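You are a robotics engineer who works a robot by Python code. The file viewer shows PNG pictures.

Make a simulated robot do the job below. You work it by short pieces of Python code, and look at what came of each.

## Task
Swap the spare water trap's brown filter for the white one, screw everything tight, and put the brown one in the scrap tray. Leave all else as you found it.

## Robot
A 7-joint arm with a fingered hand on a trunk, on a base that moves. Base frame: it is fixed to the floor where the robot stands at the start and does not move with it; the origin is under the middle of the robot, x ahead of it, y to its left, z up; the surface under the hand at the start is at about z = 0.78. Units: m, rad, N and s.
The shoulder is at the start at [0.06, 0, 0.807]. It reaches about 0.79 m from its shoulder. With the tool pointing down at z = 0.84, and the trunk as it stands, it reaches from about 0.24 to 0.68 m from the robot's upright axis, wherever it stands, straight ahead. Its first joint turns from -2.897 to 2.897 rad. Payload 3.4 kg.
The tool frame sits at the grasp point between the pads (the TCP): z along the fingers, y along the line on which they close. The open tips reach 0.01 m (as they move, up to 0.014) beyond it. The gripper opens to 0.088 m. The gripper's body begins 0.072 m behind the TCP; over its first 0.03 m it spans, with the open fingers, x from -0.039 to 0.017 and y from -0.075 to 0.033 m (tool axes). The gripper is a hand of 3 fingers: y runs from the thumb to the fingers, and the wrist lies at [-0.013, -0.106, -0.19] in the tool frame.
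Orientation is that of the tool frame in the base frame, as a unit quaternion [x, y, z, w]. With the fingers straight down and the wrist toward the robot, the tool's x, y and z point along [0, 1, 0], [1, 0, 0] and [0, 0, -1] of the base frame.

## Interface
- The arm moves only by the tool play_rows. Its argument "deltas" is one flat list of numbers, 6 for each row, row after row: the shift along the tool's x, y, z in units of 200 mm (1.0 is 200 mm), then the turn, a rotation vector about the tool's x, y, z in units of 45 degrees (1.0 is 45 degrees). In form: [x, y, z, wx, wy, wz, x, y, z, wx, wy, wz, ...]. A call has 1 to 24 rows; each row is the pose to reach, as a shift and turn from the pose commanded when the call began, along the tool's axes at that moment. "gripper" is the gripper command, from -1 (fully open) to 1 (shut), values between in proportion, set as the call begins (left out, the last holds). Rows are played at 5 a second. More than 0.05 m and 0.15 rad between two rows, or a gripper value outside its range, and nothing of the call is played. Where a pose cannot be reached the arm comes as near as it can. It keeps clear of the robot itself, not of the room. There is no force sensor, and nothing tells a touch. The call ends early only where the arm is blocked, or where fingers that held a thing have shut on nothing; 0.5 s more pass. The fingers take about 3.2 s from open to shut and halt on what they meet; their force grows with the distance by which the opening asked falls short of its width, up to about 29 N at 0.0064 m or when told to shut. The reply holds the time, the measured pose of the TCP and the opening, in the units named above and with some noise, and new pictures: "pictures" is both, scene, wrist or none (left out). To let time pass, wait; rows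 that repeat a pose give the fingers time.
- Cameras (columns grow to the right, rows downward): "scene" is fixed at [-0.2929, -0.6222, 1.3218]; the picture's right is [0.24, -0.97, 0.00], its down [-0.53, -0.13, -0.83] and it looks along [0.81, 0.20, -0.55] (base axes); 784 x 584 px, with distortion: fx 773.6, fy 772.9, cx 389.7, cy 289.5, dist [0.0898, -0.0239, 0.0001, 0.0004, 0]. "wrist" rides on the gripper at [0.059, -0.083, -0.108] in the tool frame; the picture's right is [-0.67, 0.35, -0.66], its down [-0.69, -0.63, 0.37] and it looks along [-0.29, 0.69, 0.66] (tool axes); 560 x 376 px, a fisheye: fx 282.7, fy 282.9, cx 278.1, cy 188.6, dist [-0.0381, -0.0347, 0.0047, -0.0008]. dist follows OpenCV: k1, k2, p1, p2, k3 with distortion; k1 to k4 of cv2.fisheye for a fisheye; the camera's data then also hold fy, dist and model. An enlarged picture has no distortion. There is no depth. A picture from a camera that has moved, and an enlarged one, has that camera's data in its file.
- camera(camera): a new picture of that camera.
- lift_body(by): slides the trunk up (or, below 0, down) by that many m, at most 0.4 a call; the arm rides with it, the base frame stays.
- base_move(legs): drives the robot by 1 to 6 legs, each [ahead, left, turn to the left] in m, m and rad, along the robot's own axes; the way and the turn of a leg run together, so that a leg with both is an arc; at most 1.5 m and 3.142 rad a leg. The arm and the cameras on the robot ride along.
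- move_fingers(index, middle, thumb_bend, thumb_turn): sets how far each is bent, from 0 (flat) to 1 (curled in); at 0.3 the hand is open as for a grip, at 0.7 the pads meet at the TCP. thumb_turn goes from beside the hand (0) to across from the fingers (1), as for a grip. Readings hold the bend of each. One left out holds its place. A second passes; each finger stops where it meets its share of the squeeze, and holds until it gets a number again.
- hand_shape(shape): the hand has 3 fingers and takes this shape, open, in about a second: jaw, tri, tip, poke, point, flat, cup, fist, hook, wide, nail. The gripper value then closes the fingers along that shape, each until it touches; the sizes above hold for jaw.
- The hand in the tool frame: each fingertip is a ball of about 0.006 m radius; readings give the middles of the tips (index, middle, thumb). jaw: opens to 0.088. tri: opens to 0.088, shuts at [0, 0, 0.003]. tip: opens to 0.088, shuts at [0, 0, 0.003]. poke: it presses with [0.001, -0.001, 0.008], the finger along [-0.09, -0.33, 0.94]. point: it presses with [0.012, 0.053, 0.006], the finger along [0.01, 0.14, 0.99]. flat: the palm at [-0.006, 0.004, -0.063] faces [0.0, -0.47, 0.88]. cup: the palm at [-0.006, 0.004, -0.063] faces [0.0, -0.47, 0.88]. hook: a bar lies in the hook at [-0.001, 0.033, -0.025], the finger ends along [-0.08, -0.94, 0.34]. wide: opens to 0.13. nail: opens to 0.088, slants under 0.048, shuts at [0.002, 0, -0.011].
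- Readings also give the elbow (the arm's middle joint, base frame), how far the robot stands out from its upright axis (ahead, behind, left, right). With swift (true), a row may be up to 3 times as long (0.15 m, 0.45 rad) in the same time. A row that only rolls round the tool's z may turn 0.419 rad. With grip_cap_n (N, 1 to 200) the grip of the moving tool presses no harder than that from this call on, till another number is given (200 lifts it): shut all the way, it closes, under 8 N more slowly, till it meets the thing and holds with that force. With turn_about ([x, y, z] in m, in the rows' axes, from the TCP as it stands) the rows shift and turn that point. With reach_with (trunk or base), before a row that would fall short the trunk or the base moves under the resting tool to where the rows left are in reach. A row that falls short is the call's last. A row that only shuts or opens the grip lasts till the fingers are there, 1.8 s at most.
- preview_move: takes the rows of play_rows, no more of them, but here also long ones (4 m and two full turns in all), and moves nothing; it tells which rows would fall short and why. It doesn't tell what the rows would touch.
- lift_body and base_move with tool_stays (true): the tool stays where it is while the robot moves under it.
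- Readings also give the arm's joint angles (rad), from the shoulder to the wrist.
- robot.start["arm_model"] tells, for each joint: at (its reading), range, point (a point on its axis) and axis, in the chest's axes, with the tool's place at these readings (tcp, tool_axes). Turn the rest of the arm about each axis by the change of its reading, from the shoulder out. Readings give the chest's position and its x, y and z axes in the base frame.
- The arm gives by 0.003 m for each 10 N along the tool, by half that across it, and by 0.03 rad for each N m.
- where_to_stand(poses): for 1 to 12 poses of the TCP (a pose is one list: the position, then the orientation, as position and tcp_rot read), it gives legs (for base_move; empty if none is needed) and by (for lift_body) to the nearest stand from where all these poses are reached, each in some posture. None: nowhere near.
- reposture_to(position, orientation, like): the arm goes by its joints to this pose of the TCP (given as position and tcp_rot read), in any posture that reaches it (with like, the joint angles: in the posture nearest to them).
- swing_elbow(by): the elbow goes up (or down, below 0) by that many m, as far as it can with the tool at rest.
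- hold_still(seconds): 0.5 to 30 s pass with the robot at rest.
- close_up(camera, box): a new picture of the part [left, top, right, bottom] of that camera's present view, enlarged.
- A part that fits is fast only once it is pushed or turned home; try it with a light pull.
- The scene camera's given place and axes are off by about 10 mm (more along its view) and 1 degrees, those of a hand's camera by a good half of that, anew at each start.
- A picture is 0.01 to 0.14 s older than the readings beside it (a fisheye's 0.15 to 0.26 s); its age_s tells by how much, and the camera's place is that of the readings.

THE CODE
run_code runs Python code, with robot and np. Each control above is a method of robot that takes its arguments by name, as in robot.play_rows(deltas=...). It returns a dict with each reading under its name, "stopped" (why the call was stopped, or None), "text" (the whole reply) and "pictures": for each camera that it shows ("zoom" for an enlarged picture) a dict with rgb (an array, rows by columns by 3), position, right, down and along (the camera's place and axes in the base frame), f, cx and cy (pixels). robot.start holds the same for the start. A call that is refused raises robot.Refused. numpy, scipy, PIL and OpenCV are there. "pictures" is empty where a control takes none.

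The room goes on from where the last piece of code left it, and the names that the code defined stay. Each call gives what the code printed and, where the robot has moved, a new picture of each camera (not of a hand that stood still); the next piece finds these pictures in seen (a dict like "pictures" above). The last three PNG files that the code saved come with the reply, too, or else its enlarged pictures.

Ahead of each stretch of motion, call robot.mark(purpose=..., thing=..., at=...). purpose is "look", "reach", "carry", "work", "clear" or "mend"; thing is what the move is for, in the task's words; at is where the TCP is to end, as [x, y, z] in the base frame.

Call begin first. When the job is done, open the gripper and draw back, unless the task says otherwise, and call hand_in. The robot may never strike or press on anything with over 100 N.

Request:
begin()

```text
The code runs in /workdir/runs/start0.
clock: 0.0
position: [0.237, -0.2231, 0.9205]
tcp_rot: [0.707, 0.707, 0.001, 0.001]
width: 0.0875
shape: jaw
bend: [0.3, 0.3, 0.3, 0.97]
fingertips: [[0.0055, 0.049, 0.0024], [-0.0087, 0.0499, 0.0025], [-0.0002, -0.0497, 0.0008]]
joint angles: [0.333, -0.51, -0.627, 1.899, 0.234, 1.281, -0.979]
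elbow: [-0.0435, 0.0139, 1.0471]
trunk travel left (down, up): [-0.28, 0.31]
robot x, y, heading: [-0.0003, -0.0003, 0.002]
stands out: [0.302, 0.245, 0.238, 0.284]
chest position: [-0.0015, 0.0003, 0.806]
chest axes: [[1.0, 0.0, 0.001], [0.0, 1.0, -0.0003], [-0.001, 0.0003, 1.0]]
at 0 s; pictures: scene, wrist
```

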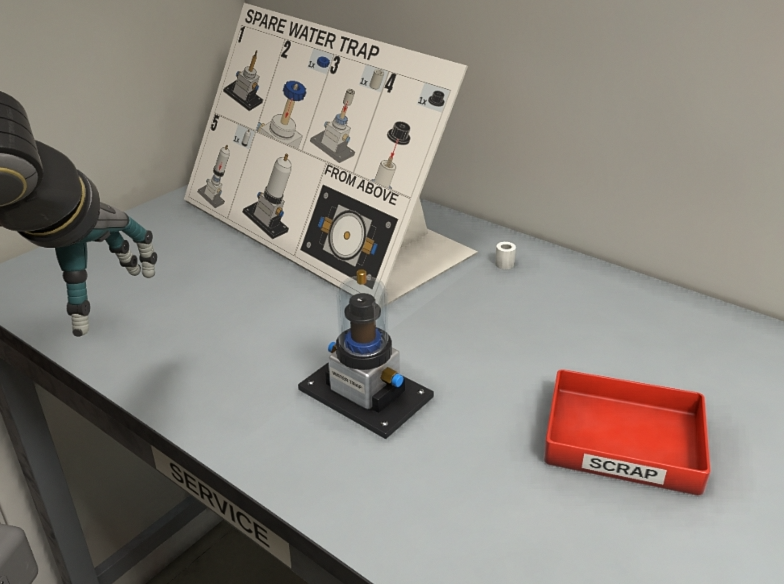

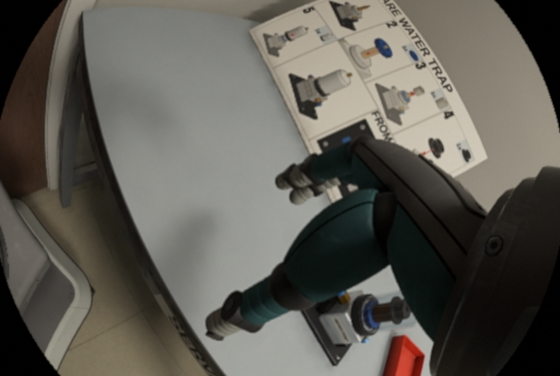

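```python
from PIL import Image
print(robot.start.keys())
print(robot.start['arm_model'])
def save(p,name):
    Image.fromarray(np.asarray(p['rgb']).astype(np.uint8)).save(name)
r=robot.close_up(camera='scene',box=[180,0,480,300]); z1=r['pictures']['zoom']; save(z1,'a.png')
r=robot.close_up(camera='scene',box=[280,255,450,445]); z2=r['pictures']['zoom']; save(z2,'b.png')
print(r['text'])
print({k:(v if k!='rgb' else v.shape) for k,v in z2.items()})
for c in ['scene','wrist']:
    print({k:(v if k!='rgb' else v.shape) for k,v in robot.start['pictures'][c].items()})
```

```text
dict_keys(['stopped', 'text', 'clock', 'position', 'tcp_rot', 'width', 'shape', 'bend', 'fingertips', 'joint angles', 'elbow', 'trunk travel left (down, up)', 'robot x, y, heading', 'stands out', 'chest position', 'chest axes', 'pictures', 'arm_model'])
{'at': [0.33388, -0.50981, -0.62622, 1.89857, 0.23405, 1.28055, -0.97878], 'range': [[-2.86234, 2.86234], [-1.46608, 2.05949], [-2.56563, 2.56563], [0.03491, 2.56563], [-2.86234, 2.86234], [-2.00713, 2.00713], [-3.00197, 3.00197]], 'point': [[0.0606, -0.0002, -0.1532], [0.0608, -0.0002, 0.0003], [0.0248, 0.0123, 0.0685], [-0.0427, 0.0145, 0.2412], [0.0072, -0.0681, 0.2831], [0.1338, -0.236, 0.3026], [0.1759, -0.236, 0.2467]], 'axis': [[-0.001, 0.0003, -1.0], [0.3277, 0.9448, -0.0001], [-0.4602, 0.1597, 0.8733], [0.7491, 0.5979, 0.2854], [0.5994, -0.7951, 0.0925], [0.6632, 0.5579, 0.4989], [0.6011, 0.0002, -0.7992]], 'slides': [False, False, False, False, False, False, False], 'tcp': [0.2395, -0.2233, 0.1127], 'tool_axes': [[0.0, 1.0, 0.0003], [1.0, 0.0, -0.001], [-0.001, 0.0003, -1.0]]}
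3.08 times; it has an f, cx and cy of its own
{'position': array([-0.2929, -0.6222,  1.3218]), 'right': array([ 0.244 , -0.9698,  0.    ]), 'down': array([-0.5337, -0.1343, -0.8349]), 'along': array([ 0.8097,  0.2037, -0.5504]), 'f': 2385.8, 'cx': 467.8, 'cy': 106.3, 'age_s': 0.122, 'rgb': (585, 784, 3)}
{'position': array([-0.2929, -0.6222,  1.3218]), 'right': array([ 0.244 , -0.9698,  0.    ]), 'down': array([-0.5337, -0.1343, -0.8349]), 'along': array([ 0.8097,  0.2037, -0.5504]), 'f': 773.6, 'cx': 389.7, 'cy': 289.5, 'fy': 772.9, 'dist': array([ 0.0898, -0.0239,  0.0001,  0.0004,  0.    ]), 'model': 'radial', 'age_s': 0.122, 'rgb': (584, 784, 3)}
{'position': array([ 0.1558, -0.1626,  1.027 ]), 'right': array([ 0.3463, -0.6693,  0.6573]), 'down': array([-0.629 , -0.6855, -0.3667]), 'along': array([ 0.6959, -0.2865, -0.6585]), 'f': 282.7, 'cx': 278.1, 'cy': 188.6, 'fy': 282.9, 'dist': array([-0.0381, -0.0347,  0.0047, -0.0008]), 'model': 'fisheye', 'age_s': 0.192, 'rgb': (376, 560, 3)}
at 0 s; pictures: a.png, b.png
```

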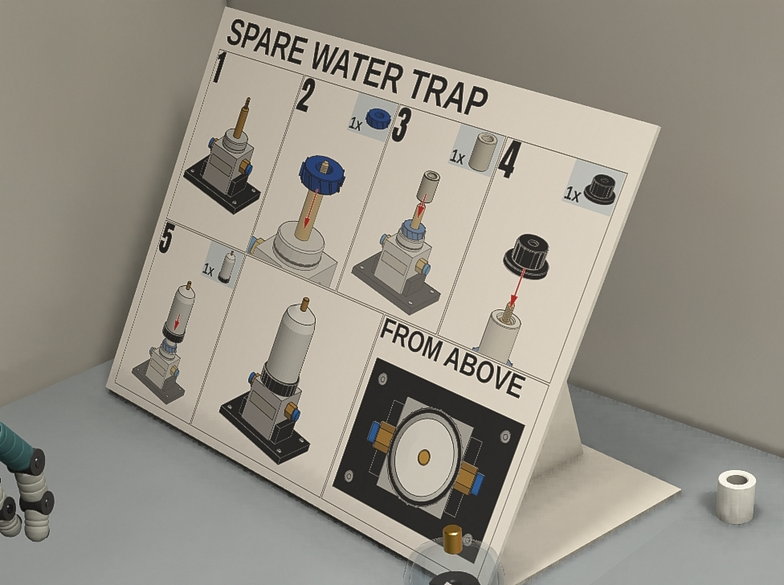

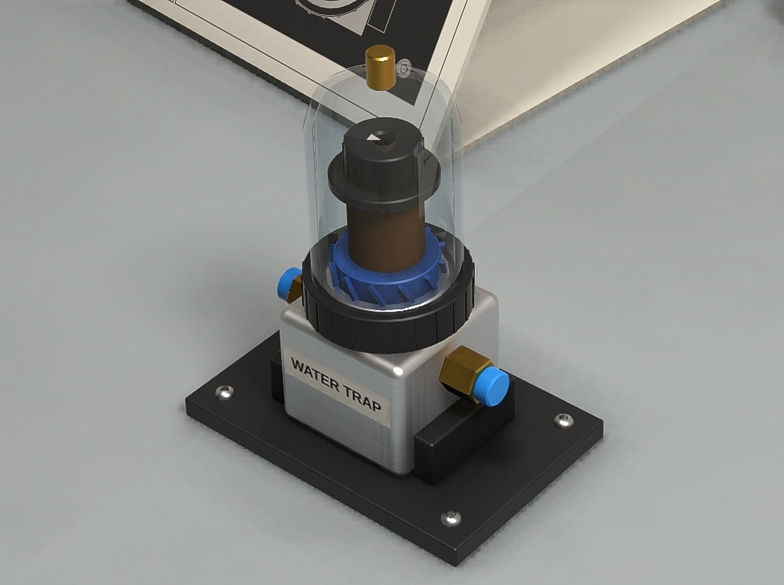

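```python
def zoom(box,name,cam='scene'):
    r=robot.close_up(camera=cam,box=box); z=r['pictures']['zoom']; save(z,name); return z
za=zoom([205,20,345,150],'a.png')
zb=zoom([305,55,465,200],'b.png')
zc=zoom([185,115,325,250],'c.png')
```

```text
at 0 s; pictures: a.png, b.png, c.png
```

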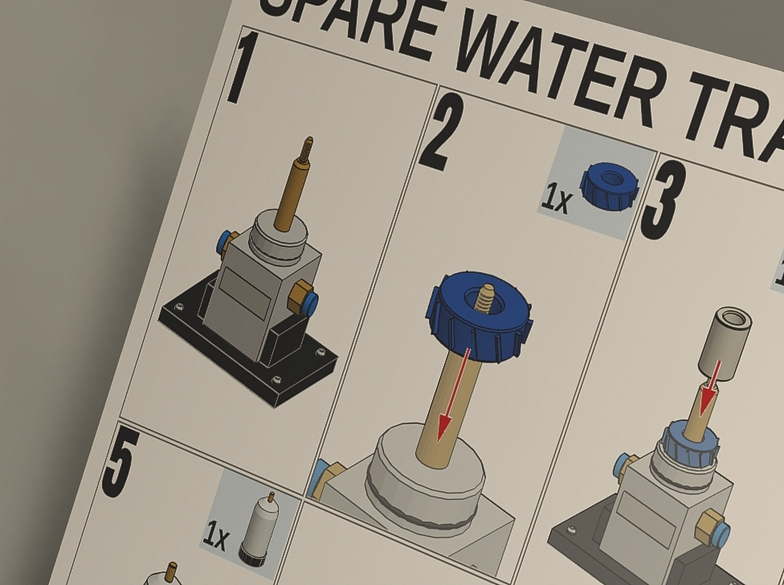

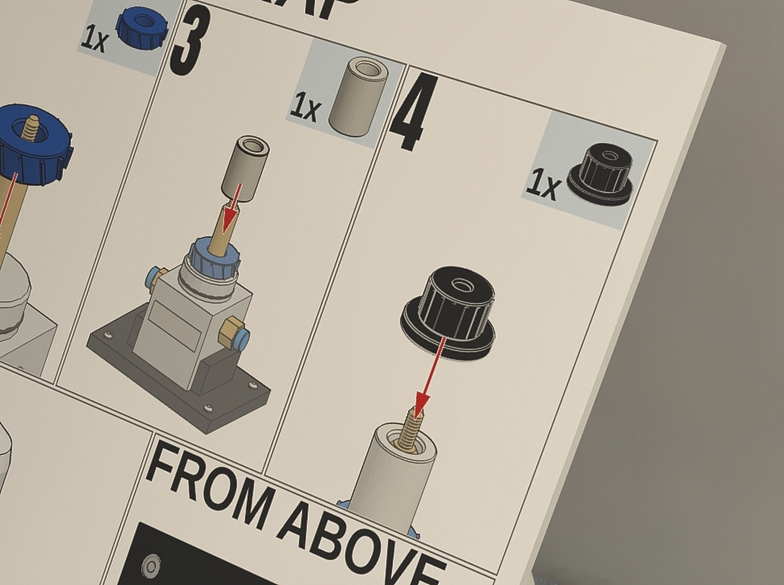

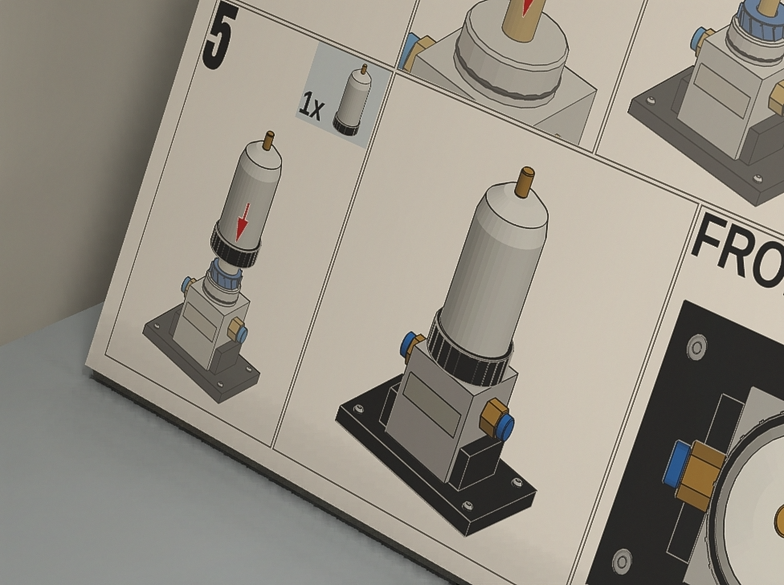

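```python
zt=zoom([300,262,430,402],'a.png')
zw=zoom([445,210,575,307],'b.png')
zh=zoom([300,270,440,376],'c.png','wrist')
for z in (zt,zw,zh): print({k:(v if k!='rgb' else v.shape) for k,v in z.items()})
```

```text
{'position': array([-0.2929, -0.6222,  1.3218]), 'right': array([ 0.244 , -0.9698,  0.    ]), 'down': array([-0.5337, -0.1343, -0.8349]), 'along': array([ 0.8097,  0.2037, -0.5504]), 'f': 3233.7, 'cx': 495.0, 'cy': 114.9, 'age_s': 0.122, 'rgb': (585, 784, 3)}
{'position': array([-0.2929, -0.6222,  1.3218]), 'right': array([ 0.244 , -0.9698,  0.    ]), 'down': array([-0.5337, -0.1343, -0.8349]), 'along': array([ 0.8097,  0.2037, -0.5504]), 'f': 4662.9, 'cx': -329.8, 'cy': 479.0, 'age_s': 0.122, 'rgb': (585, 784, 3)}
{'position': array([ 0.1558, -0.1626,  1.027 ]), 'right': array([ 0.3463, -0.6693,  0.6573]), 'down': array([-0.629 , -0.6855, -0.3667]), 'along': array([ 0.6959, -0.2865, -0.6585]), 'f': 706.9, 'cx': -56.8, 'cy': -182.0, 'age_s': 0.192, 'rgb': (560, 560, 3)}
at 0 s; pictures: a.png, b.png, c.png
```

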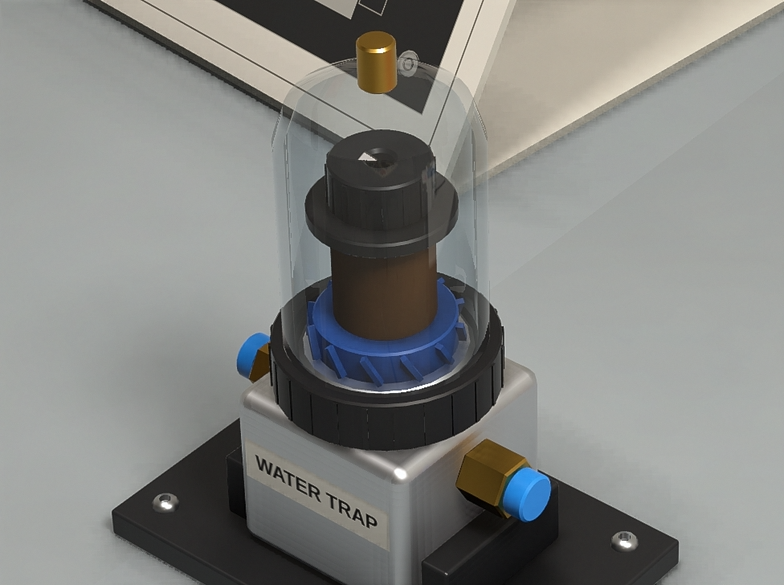

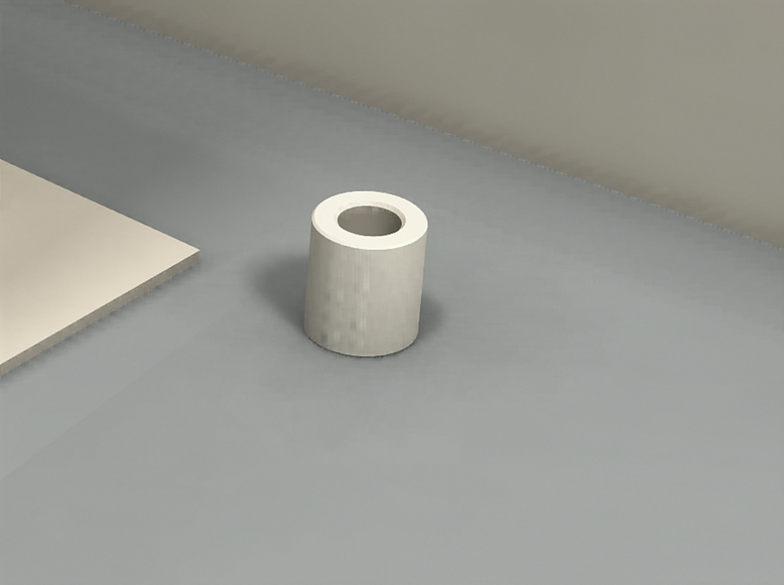

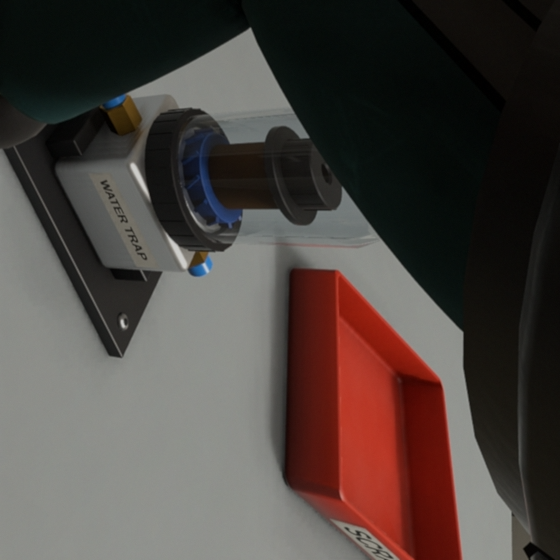

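```python
import cv2
from scipy.spatial.transform import Rotation as Rot
np.set_printoptions(precision=4,suppress=True,linewidth=150)
def camR(p): 
    M=np.array([p['right'],p['down'],p['along']]).T
    u,s,vt=np.linalg.svd(M); return u@vt
def ray(p,u,v):
    if 'dist' in p and p.get('model'):
        K=np.array([[p['f'],0,p['cx']],[0,p['fy'],p['cy']],[0,0,1.]])
        pt=np.array([[[u,v]]],float)
        if p['model']=='fisheye': q=cv2.fisheye.undistortPoints(pt,K,np.array(p['dist']))[0,0]
        else: q=cv2.undistortPoints(pt,K,np.array(p['dist']))[0,0]
    else: q=[(u-p['cx'])/p['f'],(v-p['cy'])/p['f']]
    d=camR(p)@np.array([q[0],q[1],1.]); return np.array(p['position']),d/np.linalg.norm(d)
def onz(p,u,v,z):
    o,d=ray(p,u,v); return o+d*(z-o[2])/d[2]
def tri(*rays):
    A=np.zeros((3,3));b=np.zeros(3)
    for o,d in rays:
        M=np.eye(3)-np.outer(d,d);A+=M;b+=M@o
    x=np.linalg.solve(A,b); return x,[np.linalg.norm(np.cross(x-o,d)) for o,d in rays]
def proj(p,X):
    X=np.atleast_2d(X); c=(X-np.array(p['position']))@camR(p)
    if 'dist' in p and p.get('model'):
        K=np.array([[p['f'],0,p['cx']],[0,p['fy'],p['cy']],[0,0,1.]])
        if p['model']=='fisheye': return cv2.fisheye.projectPoints(c[None],np.zeros(3),np.zeros(3),K,np.array(p['dist']))[0][0]
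        return cv2.projectPoints(c,np.zeros(3),np.zeros(3),K,np.array(p['dist']))[0][:,0]
    return np.c_[p['f']*c[:,0]/c[:,2]+p['cx'],p['f']*c[:,1]/c[:,2]+p['cy']]
print('nut top',tri(ray(zt,381,158),ray(zh,326,173)))
print('plate corner',tri(ray(z2,456,553),ray(zh,122,352)))
print('screw',tri(ray(z2,451,517),ray(zh,124,321)))
print('plate bottom corner', onz(z2,456,567,.78),onz(z2,187,414,.78),onz(z2,603,433,.78))
print('white',onz(zw,361,328,.78), onz(zw,370,220,.81))
S=robot.start['pictures']['scene']
for uv in [(546,462),(703,493),(556,372),(706,394)]: print(onz(S,*uv,.78),onz(S,*uv,.81))
print('board',[onz(S,*uv,.78) for uv in [(184,200),(385,303),(477,252)]])
print('edge',[onz(S,*uv,.78) for uv in [(0,326),(365,583),(784,320),(430,200)]])
zf=zoom([40,215,180,345],'a.png')
R0=Rot.from_quat(robot.start['tcp_rot']).as_matrix()
print(proj(zf,np.array(robot.start['position'])+np.array(robot.start['fingertips'])@R0.T))
zf2=zoom([180,130,380,370],'b.png','wrist')
print(proj(zf2,np.array(robot.start['position'])+np.array(robot.start['fingertips'])@R0.T))
```

```text
nut top (array([ 0.3153, -0.4412,  0.891 ]), [np.float64(0.0005639496906508573), np.float64(0.0005639496906510629)])
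plate corner (array([ 0.256 , -0.4805,  0.7753]), [np.float64(0.0007130648681508467), np.float64(0.0007130648681509754)])
screw (array([ 0.2674, -0.4755,  0.7785]), [np.float64(0.00014499249158202957), np.float64(0.00014499249158206415)])
plate bottom corner [ 0.2442 -0.4832  0.78  ] [ 0.2934 -0.3748  0.78  ] [ 0.3188 -0.5159  0.78  ]
white [ 0.6007 -0.5555  0.78  ] [ 0.5966 -0.5556  0.81  ]
[ 0.2527 -0.6372  0.78  ] [ 0.2225 -0.6364  0.81  ]
[ 0.2508 -0.7751  0.78  ] [ 0.2207 -0.7667  0.81  ]
[ 0.3898 -0.6374  0.78  ] [ 0.352  -0.6366  0.81  ]
[ 0.3925 -0.7897  0.78  ] [ 0.3546 -0.7804  0.81  ]
board [array([ 0.669 , -0.0555,  0.78  ]), array([ 0.4732, -0.4234,  0.78  ]), array([ 0.6241, -0.515 ,  0.78  ])]
edge [array([0.3183, 0.    , 0.78  ]), array([ 0.0847, -0.5068,  0.78  ]), array([ 0.5541, -0.8875,  0.78  ]), array([ 0.7626, -0.4207,  0.78  ])]
[[504.7487 215.6267]
 [565.1246 222.1424]
 [276.3882 466.4081]]
[[305.6776 105.0536]
 [333.2831 132.2078]
 [182.1882 414.0294]]
at 0 s; pictures: a.png, b.png
```

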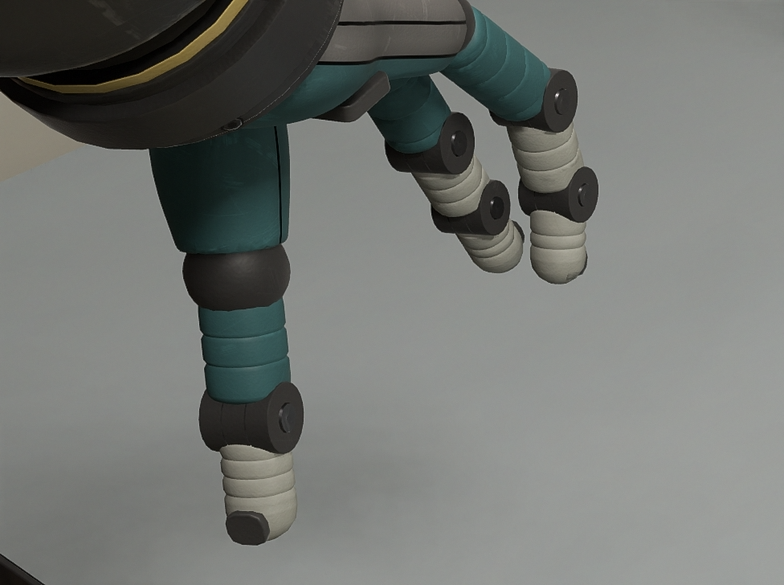

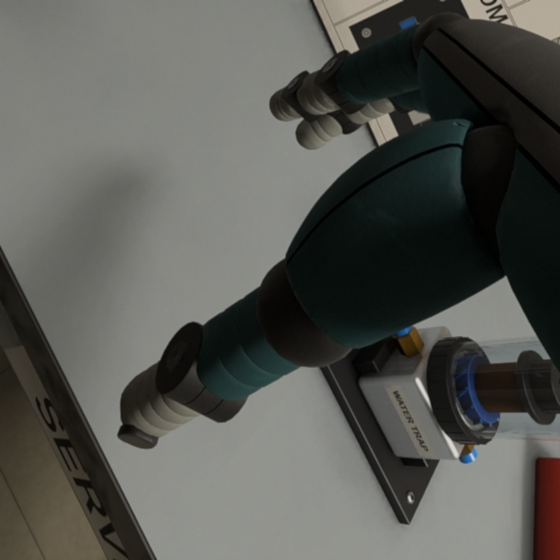

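```python
W0=robot.start['pictures']['wrist']
zb1=zoom([0,130,250,376],'a.png','wrist')
zb2=zoom([0,310,370,584],'b.png')
zb3=zoom([240,0,500,200],'c.png','wrist')
def Rdown(yaw):
    # tool y (thumb->fingers) points along heading yaw
    y=np.array([np.cos(yaw),np.sin(yaw),0]); z=np.array([0,0,-1.]); return np.c_[np.cross(y,z),y,z]
def pose(p,yaw): return list(map(float,p))+list(map(float,Rot.from_matrix(Rdown(yaw)).as_quat()))
d=np.radians
r=robot.where_to_stand(poses=[pose([.61,-.555,.79],d(-30)),pose([.315,-.441,.88],d(-30)),pose([.32,-.71,.81],d(-60))]); print(r['text'])
r=robot.where_to_stand(poses=[pose([.61,-.555,.79],d(-30))]); print(r['text'])
for uv in [(92,290),(60,376),(20,205),(65,205)]: print(uv,onz(W0,*uv,0),onz(W0,*uv,0.2))
```

```text
legs: [[0.15, -0.225, 0.0]]
by: 0.0
legs: [[0.15, -0.225, 0.0]]
by: 0.0
(92, 290) [ 0.2305 -0.1854  0.    ] [ 0.216 -0.181  0.2  ]
(60, 376) [-0.1764 -0.2363  0.    ] [-0.1117 -0.222   0.2   ]
(20, 205) [0.2319 0.2323 0.    ] [0.217  0.1554 0.2   ]
(65, 205) [0.3885 0.0876 0.    ] [0.3432 0.0389 0.2   ]
at 0 s; pictures: scene, wrist, a.png, b.png, c.png
```

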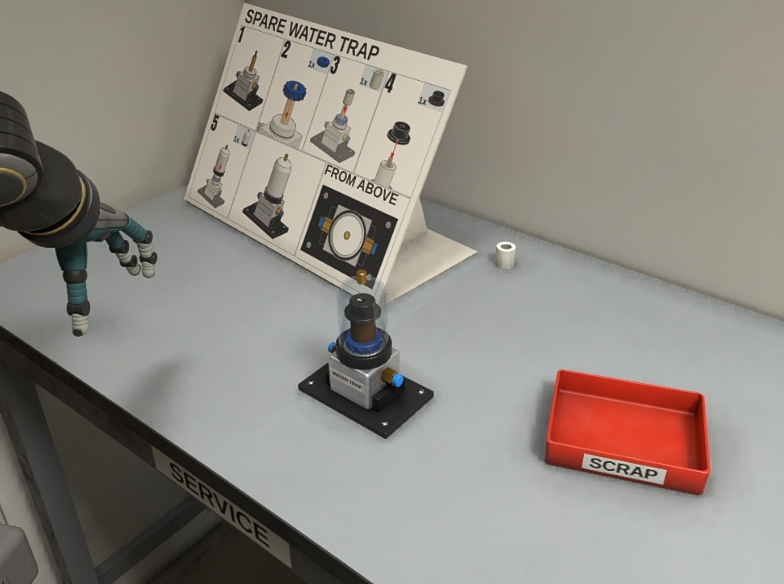

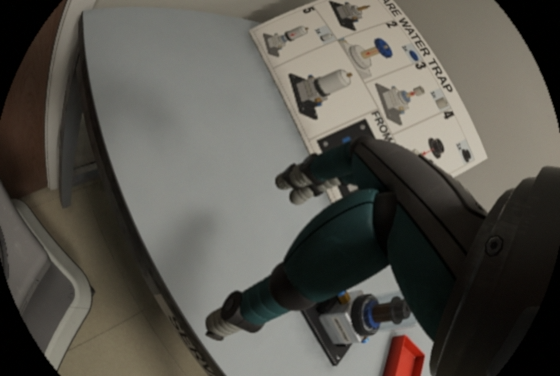

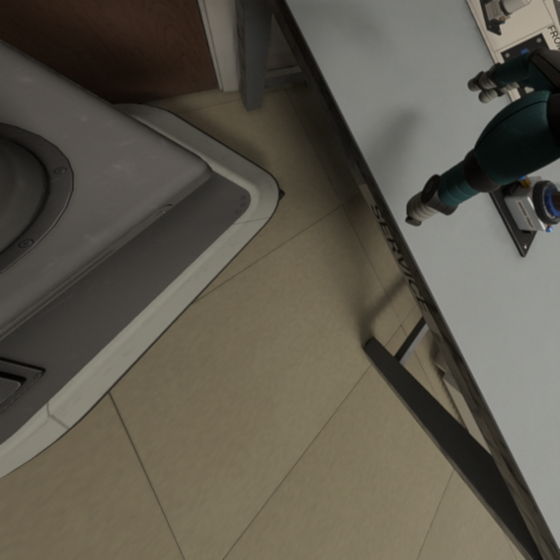

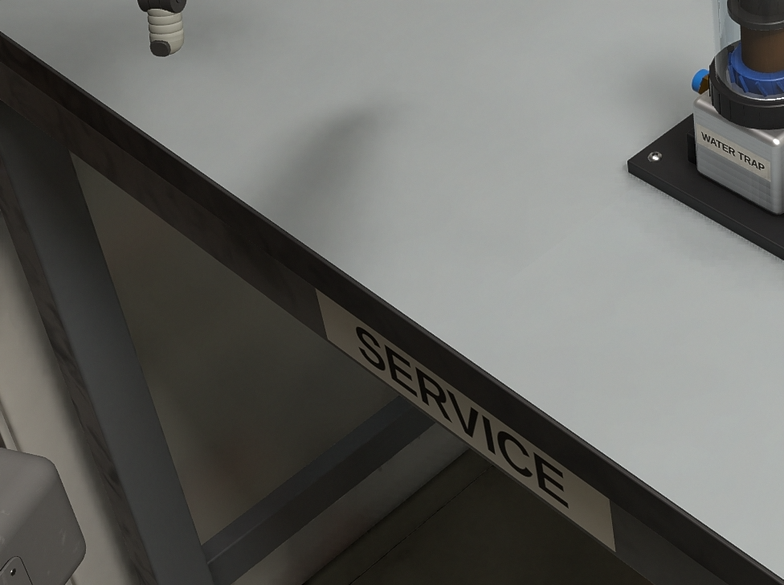

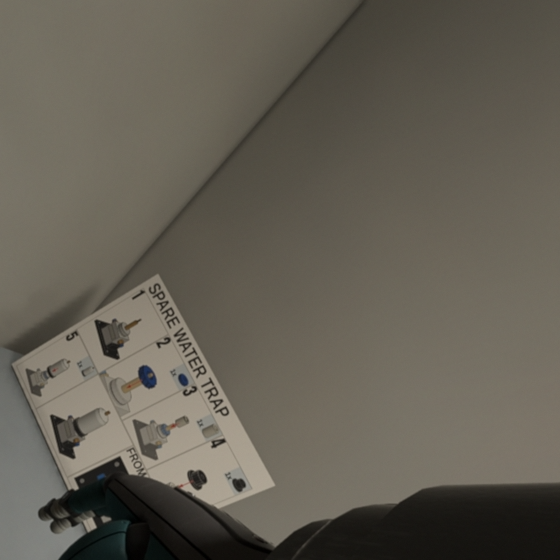

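```python
print('legs',onz(zb1,252,108,0),onz(zb1,370,343,0))
print('base corner',onz(zb1,278,192,.1),onz(zb1,212,172,.3),'column',onz(zb1,48,180,.35),onz(zb1,73,180,.35))
AM=robot.start['arm_model']
q_at=np.array(AM['at']); QR=np.array(AM['range']); PT=np.array(AM['point']); AX=np.array(AM['axis']); AX/=np.linalg.norm(AX,axis=1)[:,None]
T0p=np.array(AM['tcp']); T0R=np.array(AM['tool_axes']).T
def fk(q,full=False):
    R=np.eye(3);t=np.zeros(3);ps=[];ax=[]
    for i in range(7):
        ps.append(R@PT[i]+t);ax.append(R@AX[i])
        Ri=cv2.Rodrigues(AX[i]*(q[i]-q_at[i]))[0]
        t=t+R@(PT[i]-Ri@PT[i]);R=R@Ri
    p=R@T0p+t;Rt=R@T0R
    return (p,Rt,np.array(ps),np.array(ax)) if full else (p,Rt)
def ik(p,R,q0,it=60,nul=0.05):
    q=np.array(q0,float); mid=QR.mean(1); half=(QR[:,1]-QR[:,0])/2
    for k in range(it):
        pc,Rc,ps,ax=fk(q,True)
        e=np.r_[p-pc,0.3*cv2.Rodrigues(R@Rc.T)[0].ravel()]
        J=np.r_[np.cross(ax,pc-ps).T,0.3*ax.T]
        Ji=J.T@np.linalg.inv(J@J.T+1e-4*np.eye(6))
        dq=Ji@e
        if k<5: dq+=(np.eye(7)-Ji@J)@(-nul*((q-mid)/half)**3)
        n=np.abs(dq).max()
        if n>.3:dq*=.3/n
        q=np.clip(q+dq,QR[:,0],QR[:,1])
        if k>=5 and np.linalg.norm(e)<1e-4:break
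    return q,np.linalg.norm(e)
def Rz(a): return Rot.from_euler('z',a).as_matrix()
def sweep(P,base,zc,yaws,q0=q_at):
    Rb=Rz(base[2]); c=np.array([base[0],base[1],zc]); q=q0; out=[]
    for y in yaws:
        q,e=ik(Rb.T@(np.array(P)-c),Rb.T@Rdown(d(y)),q); out.append((y,q.copy(),e,Rb@fk(q,True)[2][3]+c))
    return out
for base,zc in [((0,0,0),.806),((0.03,-0.22,0),.95)]:
    print(base,zc)
    for ys in (range(0,181,20),range(0,-241,-20)):
        for y,q,e,el in sweep([.315,-.441,.88],base,zc,ys): print(y,q.round(2),round(e,4),el.round(2))
```

```text
legs [0.3862 0.0844 0.    ] [ 0.0163 -0.7382  0.    ]
base corner [ 0.2223 -0.1757  0.1   ] [ 0.1807 -0.0493  0.3   ] column [0.0812 0.0727 0.35  ] [0.0918 0.0556 0.35  ]
(0, 0, 0) 0.806
0 [ 0.79  0.73 -0.99  0.89  1.25  1.68 -1.42] 0.0 [ 0.17 -0.15  0.99]
20 [ 1.16  1.   -0.76  0.24  1.38  1.94 -1.41] 0.0021 [ 0.13 -0.22  0.93]
40 [ 1.04  0.92 -0.83  0.5   1.35  2.01 -1.83] 0.0436 [ 0.15 -0.2   0.95]
60 [ 1.03  0.92 -0.81  0.5   1.28  2.01 -2.13] 0.1001 [ 0.15 -0.2   0.94]
80 [ 0.99  0.92 -0.83  0.5   1.15  2.01 -2.49] 0.1497 [ 0.16 -0.2   0.95]
100 [ 0.91  0.92 -0.9   0.5   0.96  1.99 -2.93] 0.1832 [ 0.18 -0.19  0.95]
120 [ 0.88  0.92 -0.84  0.5   0.72  1.97 -3.  ] 0.2076 [ 0.18 -0.19  0.95]
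140 [ 0.88  0.88 -0.58  0.5   0.34  1.94 -3.  ] 0.2499 [ 0.19 -0.18  0.95]
160 [ 0.97  0.83  0.02  0.5  -0.26  1.93 -3.  ] 0.3069 [ 0.18 -0.18  0.96]
180 [ 1.04  0.96  0.77  0.3  -1.06  2.01 -3.  ] 0.3387 [ 0.2  -0.18  0.94]
0 [ 0.79  0.73 -0.99  0.89  1.25  1.68 -1.42] 0.0 [ 0.17 -0.15  0.99]
-20 [ 0.56  0.6  -1.1   1.17  1.13  1.41 -1.2 ] 0.0 [ 0.18 -0.11  1.01]
-40 [ 0.33  0.53 -1.24  1.33  0.98  1.17 -0.88] 0.0 [ 0.18 -0.08  1.03]
-60 [ 0.12  0.56 -1.4   1.4   0.83  1.04 -0.48] 0.0 [ 0.2  -0.05  1.02]
-80 [ 0.02  0.69 -1.54  1.39  0.73  1.05 -0.06] 0.0 [ 0.23 -0.04  1.01]
-100 [ 0.04  0.84 -1.61  1.29  0.66  1.17  0.34] 0.0 [ 0.25 -0.04  0.98]
-120 [ 0.15  0.95 -1.62  1.09  0.6   1.39  0.72] 0.0 [ 0.26 -0.07  0.96]
-140 [ 0.36  1.03 -1.58  0.77  0.57  1.69  1.08] 0.0 [ 0.26 -0.11  0.94]
-160 [ 0.74  1.09 -1.42  0.17  0.6   2.01  1.5 ] 0.0146 [ 0.21 -0.18  0.92]
-180 [ 0.77  1.09 -1.35  0.17  0.55  2.01  1.77] 0.0702 [ 0.21 -0.19  0.92]
-200 [ 0.82  1.09 -1.26  0.17  0.56  2.01  2.08] 0.122 [ 0.2  -0.19  0.92]
-220 [ 0.88  1.07 -1.14  0.17  0.65  2.01  2.45] 0.1619 [ 0.19 -0.2   0.92]
-240 [ 0.97  1.05 -1.01  0.17  0.81  2.01  2.93] 0.181 [ 0.17 -0.21  0.92]
(0.03, -0.22, 0) 0.95
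0 [ 0.12 -0.33 -0.89  2.35  0.46  0.7  -1.34] 0.0 [ 0.03 -0.24  1.2 ]
20 [-0.12 -0.16 -1.19  2.21  0.6   0.98 -1.76] 0.0 [ 0.07 -0.26  1.21]
40 [-0.15  0.29 -1.37  2.06  0.9   1.42 -2.27] 0.0 [ 0.18 -0.24  1.2 ]
60 [ 0.08  0.37 -1.11  1.92  0.8   1.59 -2.5 ] 0.0 [ 0.2  -0.26  1.19]
80 [ 0.19  0.43 -0.96  1.8   0.67  1.7  -2.72] 0.0 [ 0.21 -0.27  1.18]
100 [ 0.24  0.46 -0.82  1.71  0.51  1.76 -2.93] 0.0 [ 0.22 -0.28  1.17]
120 [ 0.58  0.39 -0.29  1.66  0.21  1.75 -3.  ] 0.0025 [ 0.19 -0.3   1.18]
140 [ 1.17  0.42  0.55  1.67 -0.15  1.76 -3.  ] 0.0043 [ 0.16 -0.34  1.18]
160 [ 1.54  0.63  1.17  1.72 -0.53  1.85 -3.  ] 0.0001 [ 0.13 -0.38  1.15]
180 [ 1.64  0.93  1.53  1.81 -0.88  2.01 -3.  ] 0.0136 [ 0.11 -0.43  1.11]
0 [ 0.12 -0.33 -0.89  2.35  0.46  0.7  -1.34] 0.0 [ 0.03 -0.24  1.2 ]
-20 [ 0.37 -0.39 -0.57  2.46  0.32  0.49 -0.86] 0.0 [ 0.02 -0.21  1.2 ]
-40 [ 0.72 -0.41 -0.14  2.53  0.12  0.39 -0.27] 0.0 [ 0.03 -0.18  1.2 ]
-60 [ 1.12 -0.45  0.36  2.53 -0.07  0.41  0.37] 0.0 [ 0.07 -0.14  1.2 ]
-80 [ 1.42 -0.49  0.75  2.47 -0.18  0.55  0.88] 0.0 [ 0.1  -0.12  1.19]
-100 [ 1.67 -0.49  1.05  2.37 -0.23  0.75  1.28] 0.0 [ 0.13 -0.12  1.19]
-120 [ 1.93 -0.47  1.33  2.23 -0.23  0.98  1.6 ] 0.0 [ 0.16 -0.13  1.19]
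-140 [ 2.23 -0.49  1.58  2.08 -0.15  1.19  1.83] 0.0 [ 0.19 -0.14  1.18]
-160 [ 2.47 -0.62  1.71  1.94  0.03  1.39  1.96] 0.0 [ 0.23 -0.15  1.16]
-180 [ 2.65 -0.76  1.74  1.81  0.21  1.59  2.1 ] 0.0 [ 0.27 -0.16  1.14]
-200 [ 2.79 -0.86  1.73  1.72  0.38  1.77  2.27] 0.0 [ 0.29 -0.18  1.12]
-220 [ 2.86 -1.02  1.63  1.67  0.6   1.96  2.4 ] 0.0156 [ 0.31 -0.19  1.08]
-240 [ 2.86 -0.98  1.66  1.67  0.72  2.01  2.69] 0.053 [ 0.31 -0.19  1.09]
at 0 s; pictures: none, as the robot has not moved
```

```python
print('TR',tri(ray(z1,657,125),ray(zb3,274,486)))
print('TL',tri(ray(z1,224,8),ray(zb3,158,274)))
print('BL',tri(ray(z1,105,386),ray(zb3,12,364)))
print('BR',onz(S,385,303,.769),'foot',onz(zw,199,257,.769),'white',onz(zw,361,328,.769))
print('edge',[onz(S,*uv,.769) for uv in [(0,326),(365,583),(784,320),(430,200)]])
zb4=zoom([0,180,70,376],'a.png','wrist')
zb5=zoom([250,0,400,150],'b.png','wrist')
zb6=zoom([300,280,420,376],'c.png','wrist')
```

```text
TR (array([ 0.5947, -0.4902,  1.0402]), [np.float64(0.003013283026017716), np.float64(0.0030132830260177707)])
TL (array([ 0.8018, -0.1271,  1.0412]), [np.float64(5.742487225506058e-05), np.float64(5.74248722548112e-05)])
BL (array([ 0.6801, -0.0485,  0.778 ]), [np.float64(0.0017314431756372504), np.float64(0.0017314431756370989)])
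BR [ 0.4888 -0.4194  0.769 ] foot [ 0.6411 -0.5138  0.769 ] white [ 0.6188 -0.5542  0.769 ]
edge [array([0.3308, 0.0126, 0.769 ]), array([ 0.0923, -0.5044,  0.769 ]), array([ 0.5713, -0.8929,  0.769 ]), array([ 0.784 , -0.4166,  0.769 ])]
at 0 s; pictures: a.png, b.png, c.png
```

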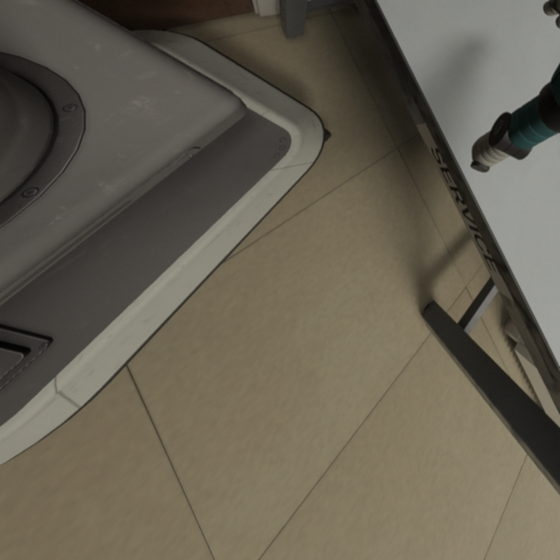

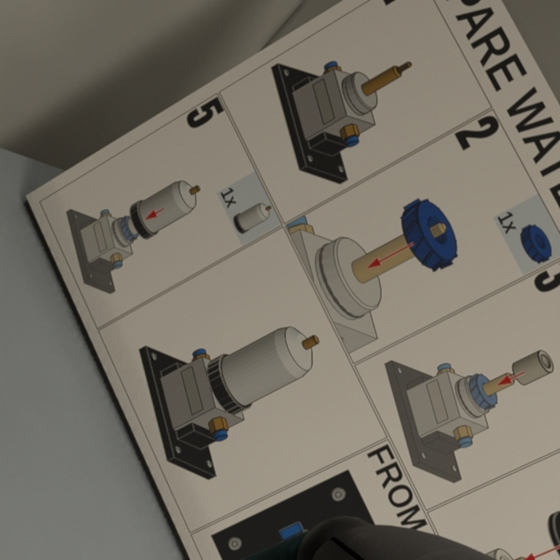

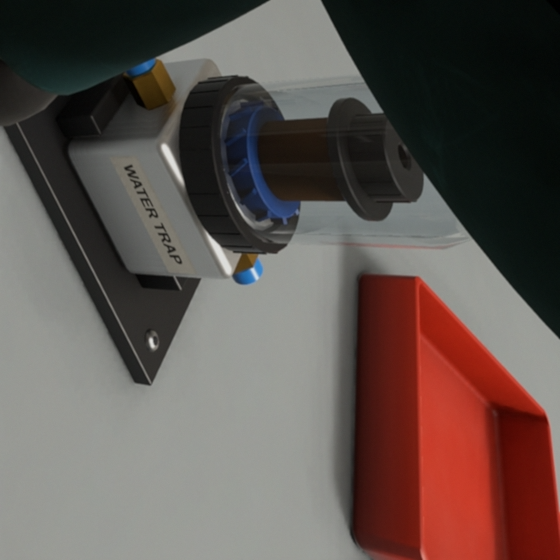

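```python
print(tri(ray(zb2,84,548),ray(zb4,245,108)))
print(tri(ray(zb2,50,460),ray(zb4,245,108)))
for z in (.2,.25,.3,.35):
    P=np.array([onz(zb4,u,v,z) for u,v in [(0,52),(50,68),(80,100),(85,130),(70,170),(40,200),(0,227)]])[:,:2]
    A=np.c_[2*P,np.ones(len(P))];s=np.linalg.lstsq(A,(P**2).sum(1),rcond=None)[0];print(z,s[:2],np.sqrt(s[2]+s[0]**2+s[1]**2),onz(zb4,245,108,z),onz(zb2,70,470,z),onz(zb4,0,300,z))
n_=np.array([.908,-.418]);l_=np.array([-.418,-.908])
for dep,lat in [(.10,.30),(.12,.30),(.13,.32)]:
  b=dep*n_+lat*l_
  for zc in (.9,.96):
    print(dep,lat,b,zc)
    for y,q,e,el in sweep([.619,-.554,.79],(b[0],b[1],d(-24.7)),zc,[-20,0,10,20]): print('  ',y,q.round(2),round(e,4),el.round(2))
```

```text
(array([ 0.1733, -0.0869,  0.5507]), [np.float64(0.000878013013877332), np.float64(0.0008780130138773739)])
(array([ 0.1681, -0.0977,  0.6334]), [np.float64(0.0024754460926133637), np.float64(0.002475446092613439)])
0.2 [-0.0508  0.1953] 0.15995293607330646 [ 0.1852 -0.0301  0.2   ] [0.4507 0.2131 0.2   ] [-0.0953 -0.0363  0.2   ]
0.25 [-0.0383  0.1737] 0.15028226279197004 [ 0.1834 -0.0381  0.25  ] [0.4176 0.1758 0.25  ] [-0.0801 -0.0439  0.25  ]
0.3 [-0.0258  0.1521] 0.14061158951063354 [ 0.1816 -0.0461  0.3   ] [0.3844 0.1386 0.3   ] [-0.0649 -0.0515  0.3   ]
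0.35 [-0.0133  0.1304] 0.13094091622929696 [ 0.1798 -0.0541  0.35  ] [0.3513 0.1014 0.35  ] [-0.0497 -0.0592  0.35  ]
0.1 0.3 [-0.0346 -0.3142] 0.9
   -20 [-0.09  0.88 -0.06  0.99  0.09  0.63 -0.06] 0.0 [ 0.23 -0.42  1.04]
   0 [ 0.09  0.96  0.2   0.86  0.15  0.74 -0.54] 0.0 [ 0.23 -0.45  1.02]
   10 [ 0.14  1.05  0.29  0.71  0.17  0.87 -0.74] 0.0 [ 0.23 -0.46  1.  ]
   20 [ 0.13  1.22  0.34  0.41  0.17  1.09 -0.9 ] 0.0 [ 0.24 -0.46  0.96]
0.1 0.3 [-0.0346 -0.3142] 0.96
   -20 [-0.16  0.97 -0.17  1.04  0.26  0.5  -0.17] 0.0 [ 0.24 -0.41  1.08]
   0 [ 0.06  1.04  0.12  0.92  0.29  0.62 -0.65] 0.0 [ 0.24 -0.45  1.06]
   10 [ 0.12  1.11  0.22  0.79  0.29  0.75 -0.84] 0.0 [ 0.24 -0.46  1.04]
   20 [ 0.13  1.24  0.28  0.56  0.27  0.93 -1.  ] 0.0 [ 0.24 -0.47  1.01]
0.12 0.3 [-0.0164 -0.3226] 0.9
   -20 [-0.09  0.78 -0.04  1.16  0.06  0.55 -0.05] 0.0 [ 0.23 -0.42  1.06]
   0 [ 0.14  0.86  0.25  1.06  0.14  0.66 -0.54] 0.0 [ 0.23 -0.46  1.05]
   10 [ 0.2   0.93  0.35  0.95  0.15  0.77 -0.75] 0.0 [ 0.23 -0.47  1.03]
   20 [ 0.22  1.02  0.42  0.8   0.15  0.92 -0.92] 0.0 [ 0.24 -0.48  1.01]
0.12 0.3 [-0.0164 -0.3226] 0.96
   -20 [-0.16  0.88 -0.15  1.2   0.26  0.43 -0.18] 0.0001 [ 0.25 -0.41  1.1 ]
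   0 [ 0.1   0.94  0.17  1.1   0.27  0.54 -0.66] 0.0 [ 0.24 -0.46  1.09]
   10 [ 0.17  1.    0.28  1.01  0.26  0.65 -0.86] 0.0 [ 0.24 -0.47  1.07]
   20 [ 0.21  1.09  0.35  0.86  0.25  0.8  -1.02] 0.0 [ 0.24 -0.49  1.05]
0.13 0.32 [-0.0157 -0.3449] 0.9
   -20 [-0.09  0.75  0.03  1.22 -0.06  0.53  0.07] 0.0 [ 0.23 -0.44  1.07]
   0 [ 0.16  0.82  0.33  1.14  0.02  0.61 -0.44] 0.0 [ 0.22 -0.48  1.05]
   10 [ 0.23  0.89  0.45  1.05  0.04  0.71 -0.66] 0.0 [ 0.22 -0.49  1.04]
   20 [ 0.26  0.98  0.53  0.92  0.04  0.85 -0.85] 0.0 [ 0.23 -0.51  1.02]
0.13 0.32 [-0.0157 -0.3449] 0.96
   -20 [-0.17  0.84 -0.1   1.26  0.12  0.39 -0.05] 0.0 [ 0.25 -0.43  1.11]
   0 [ 0.11  0.9   0.25  1.18  0.14  0.48 -0.55] 0.0 [ 0.24 -0.48  1.1 ]
   10 [ 0.2   0.97  0.38  1.1   0.13  0.59 -0.76] 0.0 [ 0.23 -0.5   1.08]
   20 [ 0.24  1.05  0.46  0.97  0.12  0.73 -0.94] 0.0 [ 0.24 -0.51  1.06]
at 0 s; pictures: none, as the robot has not moved
```

```python
for u,v in [(316,288),(324,338),(614,552)]:
    o,dd=ray(zb2,u,v)
    for dep in (.295,.315):
        t=(dep-o[:2]@n_)/(dd[:2]@n_);print(o+t*dd,end=' ')
    print()
b=.11*n_+.33*l_;print(b)
B=(b[0],b[1],d(-24.7))
for y,q,e,el in sweep([.619,-.554,.79],B,.806,[-20,0,10,15,20]): print('  ',y,q.round(2),round(e,4),el.round(2))
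for y,q,e,el in sweep([.619,-.554,.83],B,.806,[-20,0,10,15,20]): print('  ',y,q.round(2),round(e,4),el.round(2))
for z in (.88,.97):
  for ys in (range(-20,121,20),range(-20,-181,-20)):
    for y,q,e,el in sweep([.315,-.441,z],B,.806,ys): print(z,y,q.round(2),round(e,4),el.round(2))
```

```text
[ 0.2137 -0.2416  0.7453] [ 0.2473 -0.2163  0.7069] 
[ 0.2151 -0.2385  0.709 ] [ 0.2489 -0.213   0.6683] 
[ 0.1307 -0.4218  0.7111] [ 0.1589 -0.4085  0.6705] 
[-0.0381 -0.3456]
   -20 [-0.05  0.8   0.16  0.83 -0.18  0.87  0.11] 0.0001 [ 0.21 -0.44  0.96]
   0 [ 0.08  0.9   0.36  0.69 -0.07  0.97 -0.35] 0.0 [ 0.22 -0.47  0.94]
   10 [ 0.09  1.01  0.43  0.49 -0.04  1.11 -0.56] 0.0001 [ 0.23 -0.48  0.92]
   15 [ 0.05  1.15  0.45  0.24 -0.04  1.25 -0.65] 0.0012 [ 0.25 -0.47  0.89]
   20 [ 0.03  1.21  0.51  0.12 -0.06  1.34 -0.74] 0.0097 [ 0.25 -0.47  0.87]
   -20 [-0.06  0.85  0.18  0.62 -0.19  1.03  0.09] 0.0 [ 0.22 -0.44  0.95]
   0 [ 0.01  1.01  0.34  0.35 -0.09  1.19 -0.34] 0.0001 [ 0.24 -0.46  0.92]
   10 [ 0.07  1.    0.46  0.39 -0.09  1.21 -0.53] 0.0098 [ 0.23 -0.47  0.92]
   15 [ 0.1   1.02  0.55  0.39 -0.12  1.24 -0.61] 0.0155 [ 0.23 -0.48  0.92]
   20 [ 0.13  1.03  0.63  0.39 -0.16  1.27 -0.68] 0.022 [ 0.23 -0.48  0.92]
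0.88 -20 [ 0.38 -0.63  0.36  2.17  0.33  0.94 -0.21] 0.0 [-0.06 -0.27  1.04]
0.88 0 [ 0.19 -0.54  0.14  2.14  0.43  0.98 -0.61] 0.0 [-0.07 -0.31  1.05]
0.88 20 [ 0.04 -0.43 -0.04  2.07  0.52  1.11 -1.  ] 0.0 [-0.05 -0.34  1.06]
0.88 40 [-0.06 -0.3  -0.17  1.96  0.58  1.29 -1.35] 0.0 [-0.03 -0.36  1.06]
0.88 60 [-0.13 -0.16 -0.25  1.83  0.61  1.5  -1.65] 0.0 [ 0.01 -0.38  1.07]
0.88 80 [-0.17 -0.02 -0.27  1.69  0.6   1.7  -1.92] 0.0 [ 0.04 -0.39  1.07]
0.88 100 [-0.18  0.1  -0.25  1.56  0.54  1.88 -2.19] 0.0 [ 0.07 -0.39  1.06]
0.88 120 [-0.17  0.19 -0.16  1.45  0.43  2.01 -2.44] 0.0058 [ 0.09 -0.4   1.06]
0.88 -20 [ 0.38 -0.63  0.36  2.17  0.33  0.94 -0.21] 0.0 [-0.06 -0.27  1.04]
0.88 -40 [ 0.57 -0.71  0.57  2.14  0.24  0.98  0.2 ] 0.0 [-0.05 -0.24  1.02]
0.88 -60 [ 0.76 -0.76  0.76  2.07  0.17  1.1   0.57] 0.0 [-0.02 -0.21  1.01]
0.88 -80 [ 0.96 -0.79  0.93  1.96  0.12  1.27  0.9 ] 0.0 [ 0.01 -0.2   1.  ]
0.88 -100 [ 1.16 -0.81  1.08  1.83  0.1   1.47  1.18] 0.0 [ 0.05 -0.19  1.  ]
0.88 -120 [ 1.37 -0.82  1.21  1.69  0.12  1.68  1.43] 0.0 [ 0.09 -0.2   0.99]
0.88 -140 [ 1.57 -0.84  1.31  1.56  0.17  1.89  1.67] 0.0 [ 0.13 -0.21  0.99]
0.88 -160 [ 1.73 -0.69  1.53  1.45  0.13  2.01  2.08] 0.0187 [ 0.14 -0.25  1.01]
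0.88 -180 [ 2.02 -0.43  2.    1.36  0.1   2.01  2.64] 0.0606 [ 0.13 -0.32  1.04]
0.97 -20 [ 0.4  -0.55  0.33  1.82  0.27  1.2  -0.15] 0.0 [-0.05 -0.28  1.05]
0.97 0 [ 0.24 -0.47  0.16  1.8   0.39  1.24 -0.53] 0.0 [-0.05 -0.31  1.05]
0.97 20 [ 0.11 -0.37  0.01  1.73  0.5   1.36 -0.88] 0.0 [-0.04 -0.34  1.06]
0.97 40 [ 0.02 -0.25 -0.1   1.62  0.58  1.54 -1.2 ] 0.0 [-0.01 -0.36  1.07]
0.97 60 [-0.03 -0.11 -0.16  1.49  0.64  1.74 -1.49] 0.0 [ 0.02 -0.38  1.07]
0.97 80 [-0.06  0.03 -0.18  1.34  0.65  1.95 -1.75] 0.0 [ 0.05 -0.39  1.07]
0.97 100 [ 0.18  0.17  0.16  1.18  0.58  2.01 -1.97] 0.0455 [ 0.08 -0.41  1.06]
0.97 120 [ 0.63  0.42  1.04  1.    0.24  2.01 -1.98] 0.0887 [ 0.1  -0.46  1.04]
0.97 -20 [ 0.4  -0.55  0.33  1.82  0.27  1.2  -0.15] 0.0 [-0.05 -0.28  1.05]
0.97 -40 [ 0.56 -0.6   0.51  1.8   0.15  1.23  0.23] 0.0 [-0.04 -0.26  1.04]
0.97 -60 [ 0.74 -0.62  0.69  1.73  0.04  1.34  0.58] 0.0 [-0.01 -0.24  1.03]
0.97 -80 [ 0.95 -0.61  0.88  1.62 -0.03  1.51  0.9 ] 0.0 [ 0.02 -0.24  1.03]
0.97 -100 [ 1.18 -0.6   1.08  1.49 -0.07  1.7   1.18] 0.0 [ 0.05 -0.24  1.03]
0.97 -120 [ 1.46 -0.62  1.27  1.34 -0.05  1.92  1.42] 0.0 [ 0.09 -0.25  1.02]
0.97 -140 [ 1.73 -0.66  1.41  1.18  0.01  2.01  1.64] 0.0484 [ 0.13 -0.26  1.02]
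0.97 -160 [ 2.04 -0.6   1.72  0.92  0.02  2.01  2.  ] 0.1492 [ 0.16 -0.3   1.02]
0.97 -180 [ 2.57 -0.64  2.2   0.3   0.21  2.01  2.52] 0.3315 [ 0.19 -0.37  1.  ]
at 0 s; pictures: none, as the robot has not moved
```

```python
for uv in [(440,185),(515,318),(380,8)]:
    P=onz(zb4,*uv,.769);print(P,P[:2]@n_)
b=.09*n_+.31*l_;print(b)
LOG=[]; VIEWS=[dict(name='v0',r=robot.start,w=[zb5,zb6,zf2,zh,zb3],s=[zf])]
def brief(r):
    print({k:r.get(k) for k in ['stopped','clock','position','tcp_rot','width','bend','fingertips','joint angles','elbow','chest position','robot x, y, heading']})
robot.mark(purpose='reach',thing="the water trap's bowl",at=[0.237,-0.223,0.92])
th=d(-24.7)
# a leg with a turn is an arc: give the body-frame way that ends at b
k=(th/2)/np.sin(th/2); way=k*(Rz(-th/2)[:2,:2]@b); print(way)
```

```text
[ 0.1845 -0.2655  0.769 ] 0.2784843366321149
[ 0.1347 -0.3878  0.769 ] 0.2844056813938866
[ 0.2725 -0.1229  0.769 ] 0.2987781105221798
[-0.0479 -0.3191]
[ 0.0217 -0.3245]
at 0 s; pictures: none, as the robot has not moved
```

```python
b=.087*n_+.31*l_
way=k*(Rz(-th/2)[:2,:2]@b)
r=robot.base_move(legs=[[float(way[0]),float(way[1]),float(th)]],tool_stays=True); print(r['text']); LOG.append(r); print(b)
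```

```text
clock: 0.8
position: [0.2372, -0.2227, 0.9205]
tcp_rot: [0.708, 0.706, 0.001, 0.002]
width: 0.0877
shape: jaw
bend: [0.3, 0.3, 0.3, 0.97]
fingertips: [[0.0055, 0.049, 0.0024], [-0.0087, 0.0499, 0.0025], [-0.0002, -0.0497, 0.0008]]
joint angles: [0.339, -0.522, -0.609, 1.911, 0.23, 1.276, -0.965]
elbow: [-0.0462, 0.0137, 1.0434]
trunk travel left (down, up): [-0.28, 0.31]
robot x, y, heading: [0.0021, -0.0073, -0.007]
stands out: [0.303, 0.245, 0.241, 0.28]
chest position: [-0.0018, -0.0029, 0.8058]
chest axes: [[1.0, -0.0036, 0.001], [0.0036, 1.0, -0.0004], [-0.001, 0.0004, 1.0]]
cut short: leg 1
[-0.0506 -0.3178]
at 1 s; pictures: scene, wrist
```

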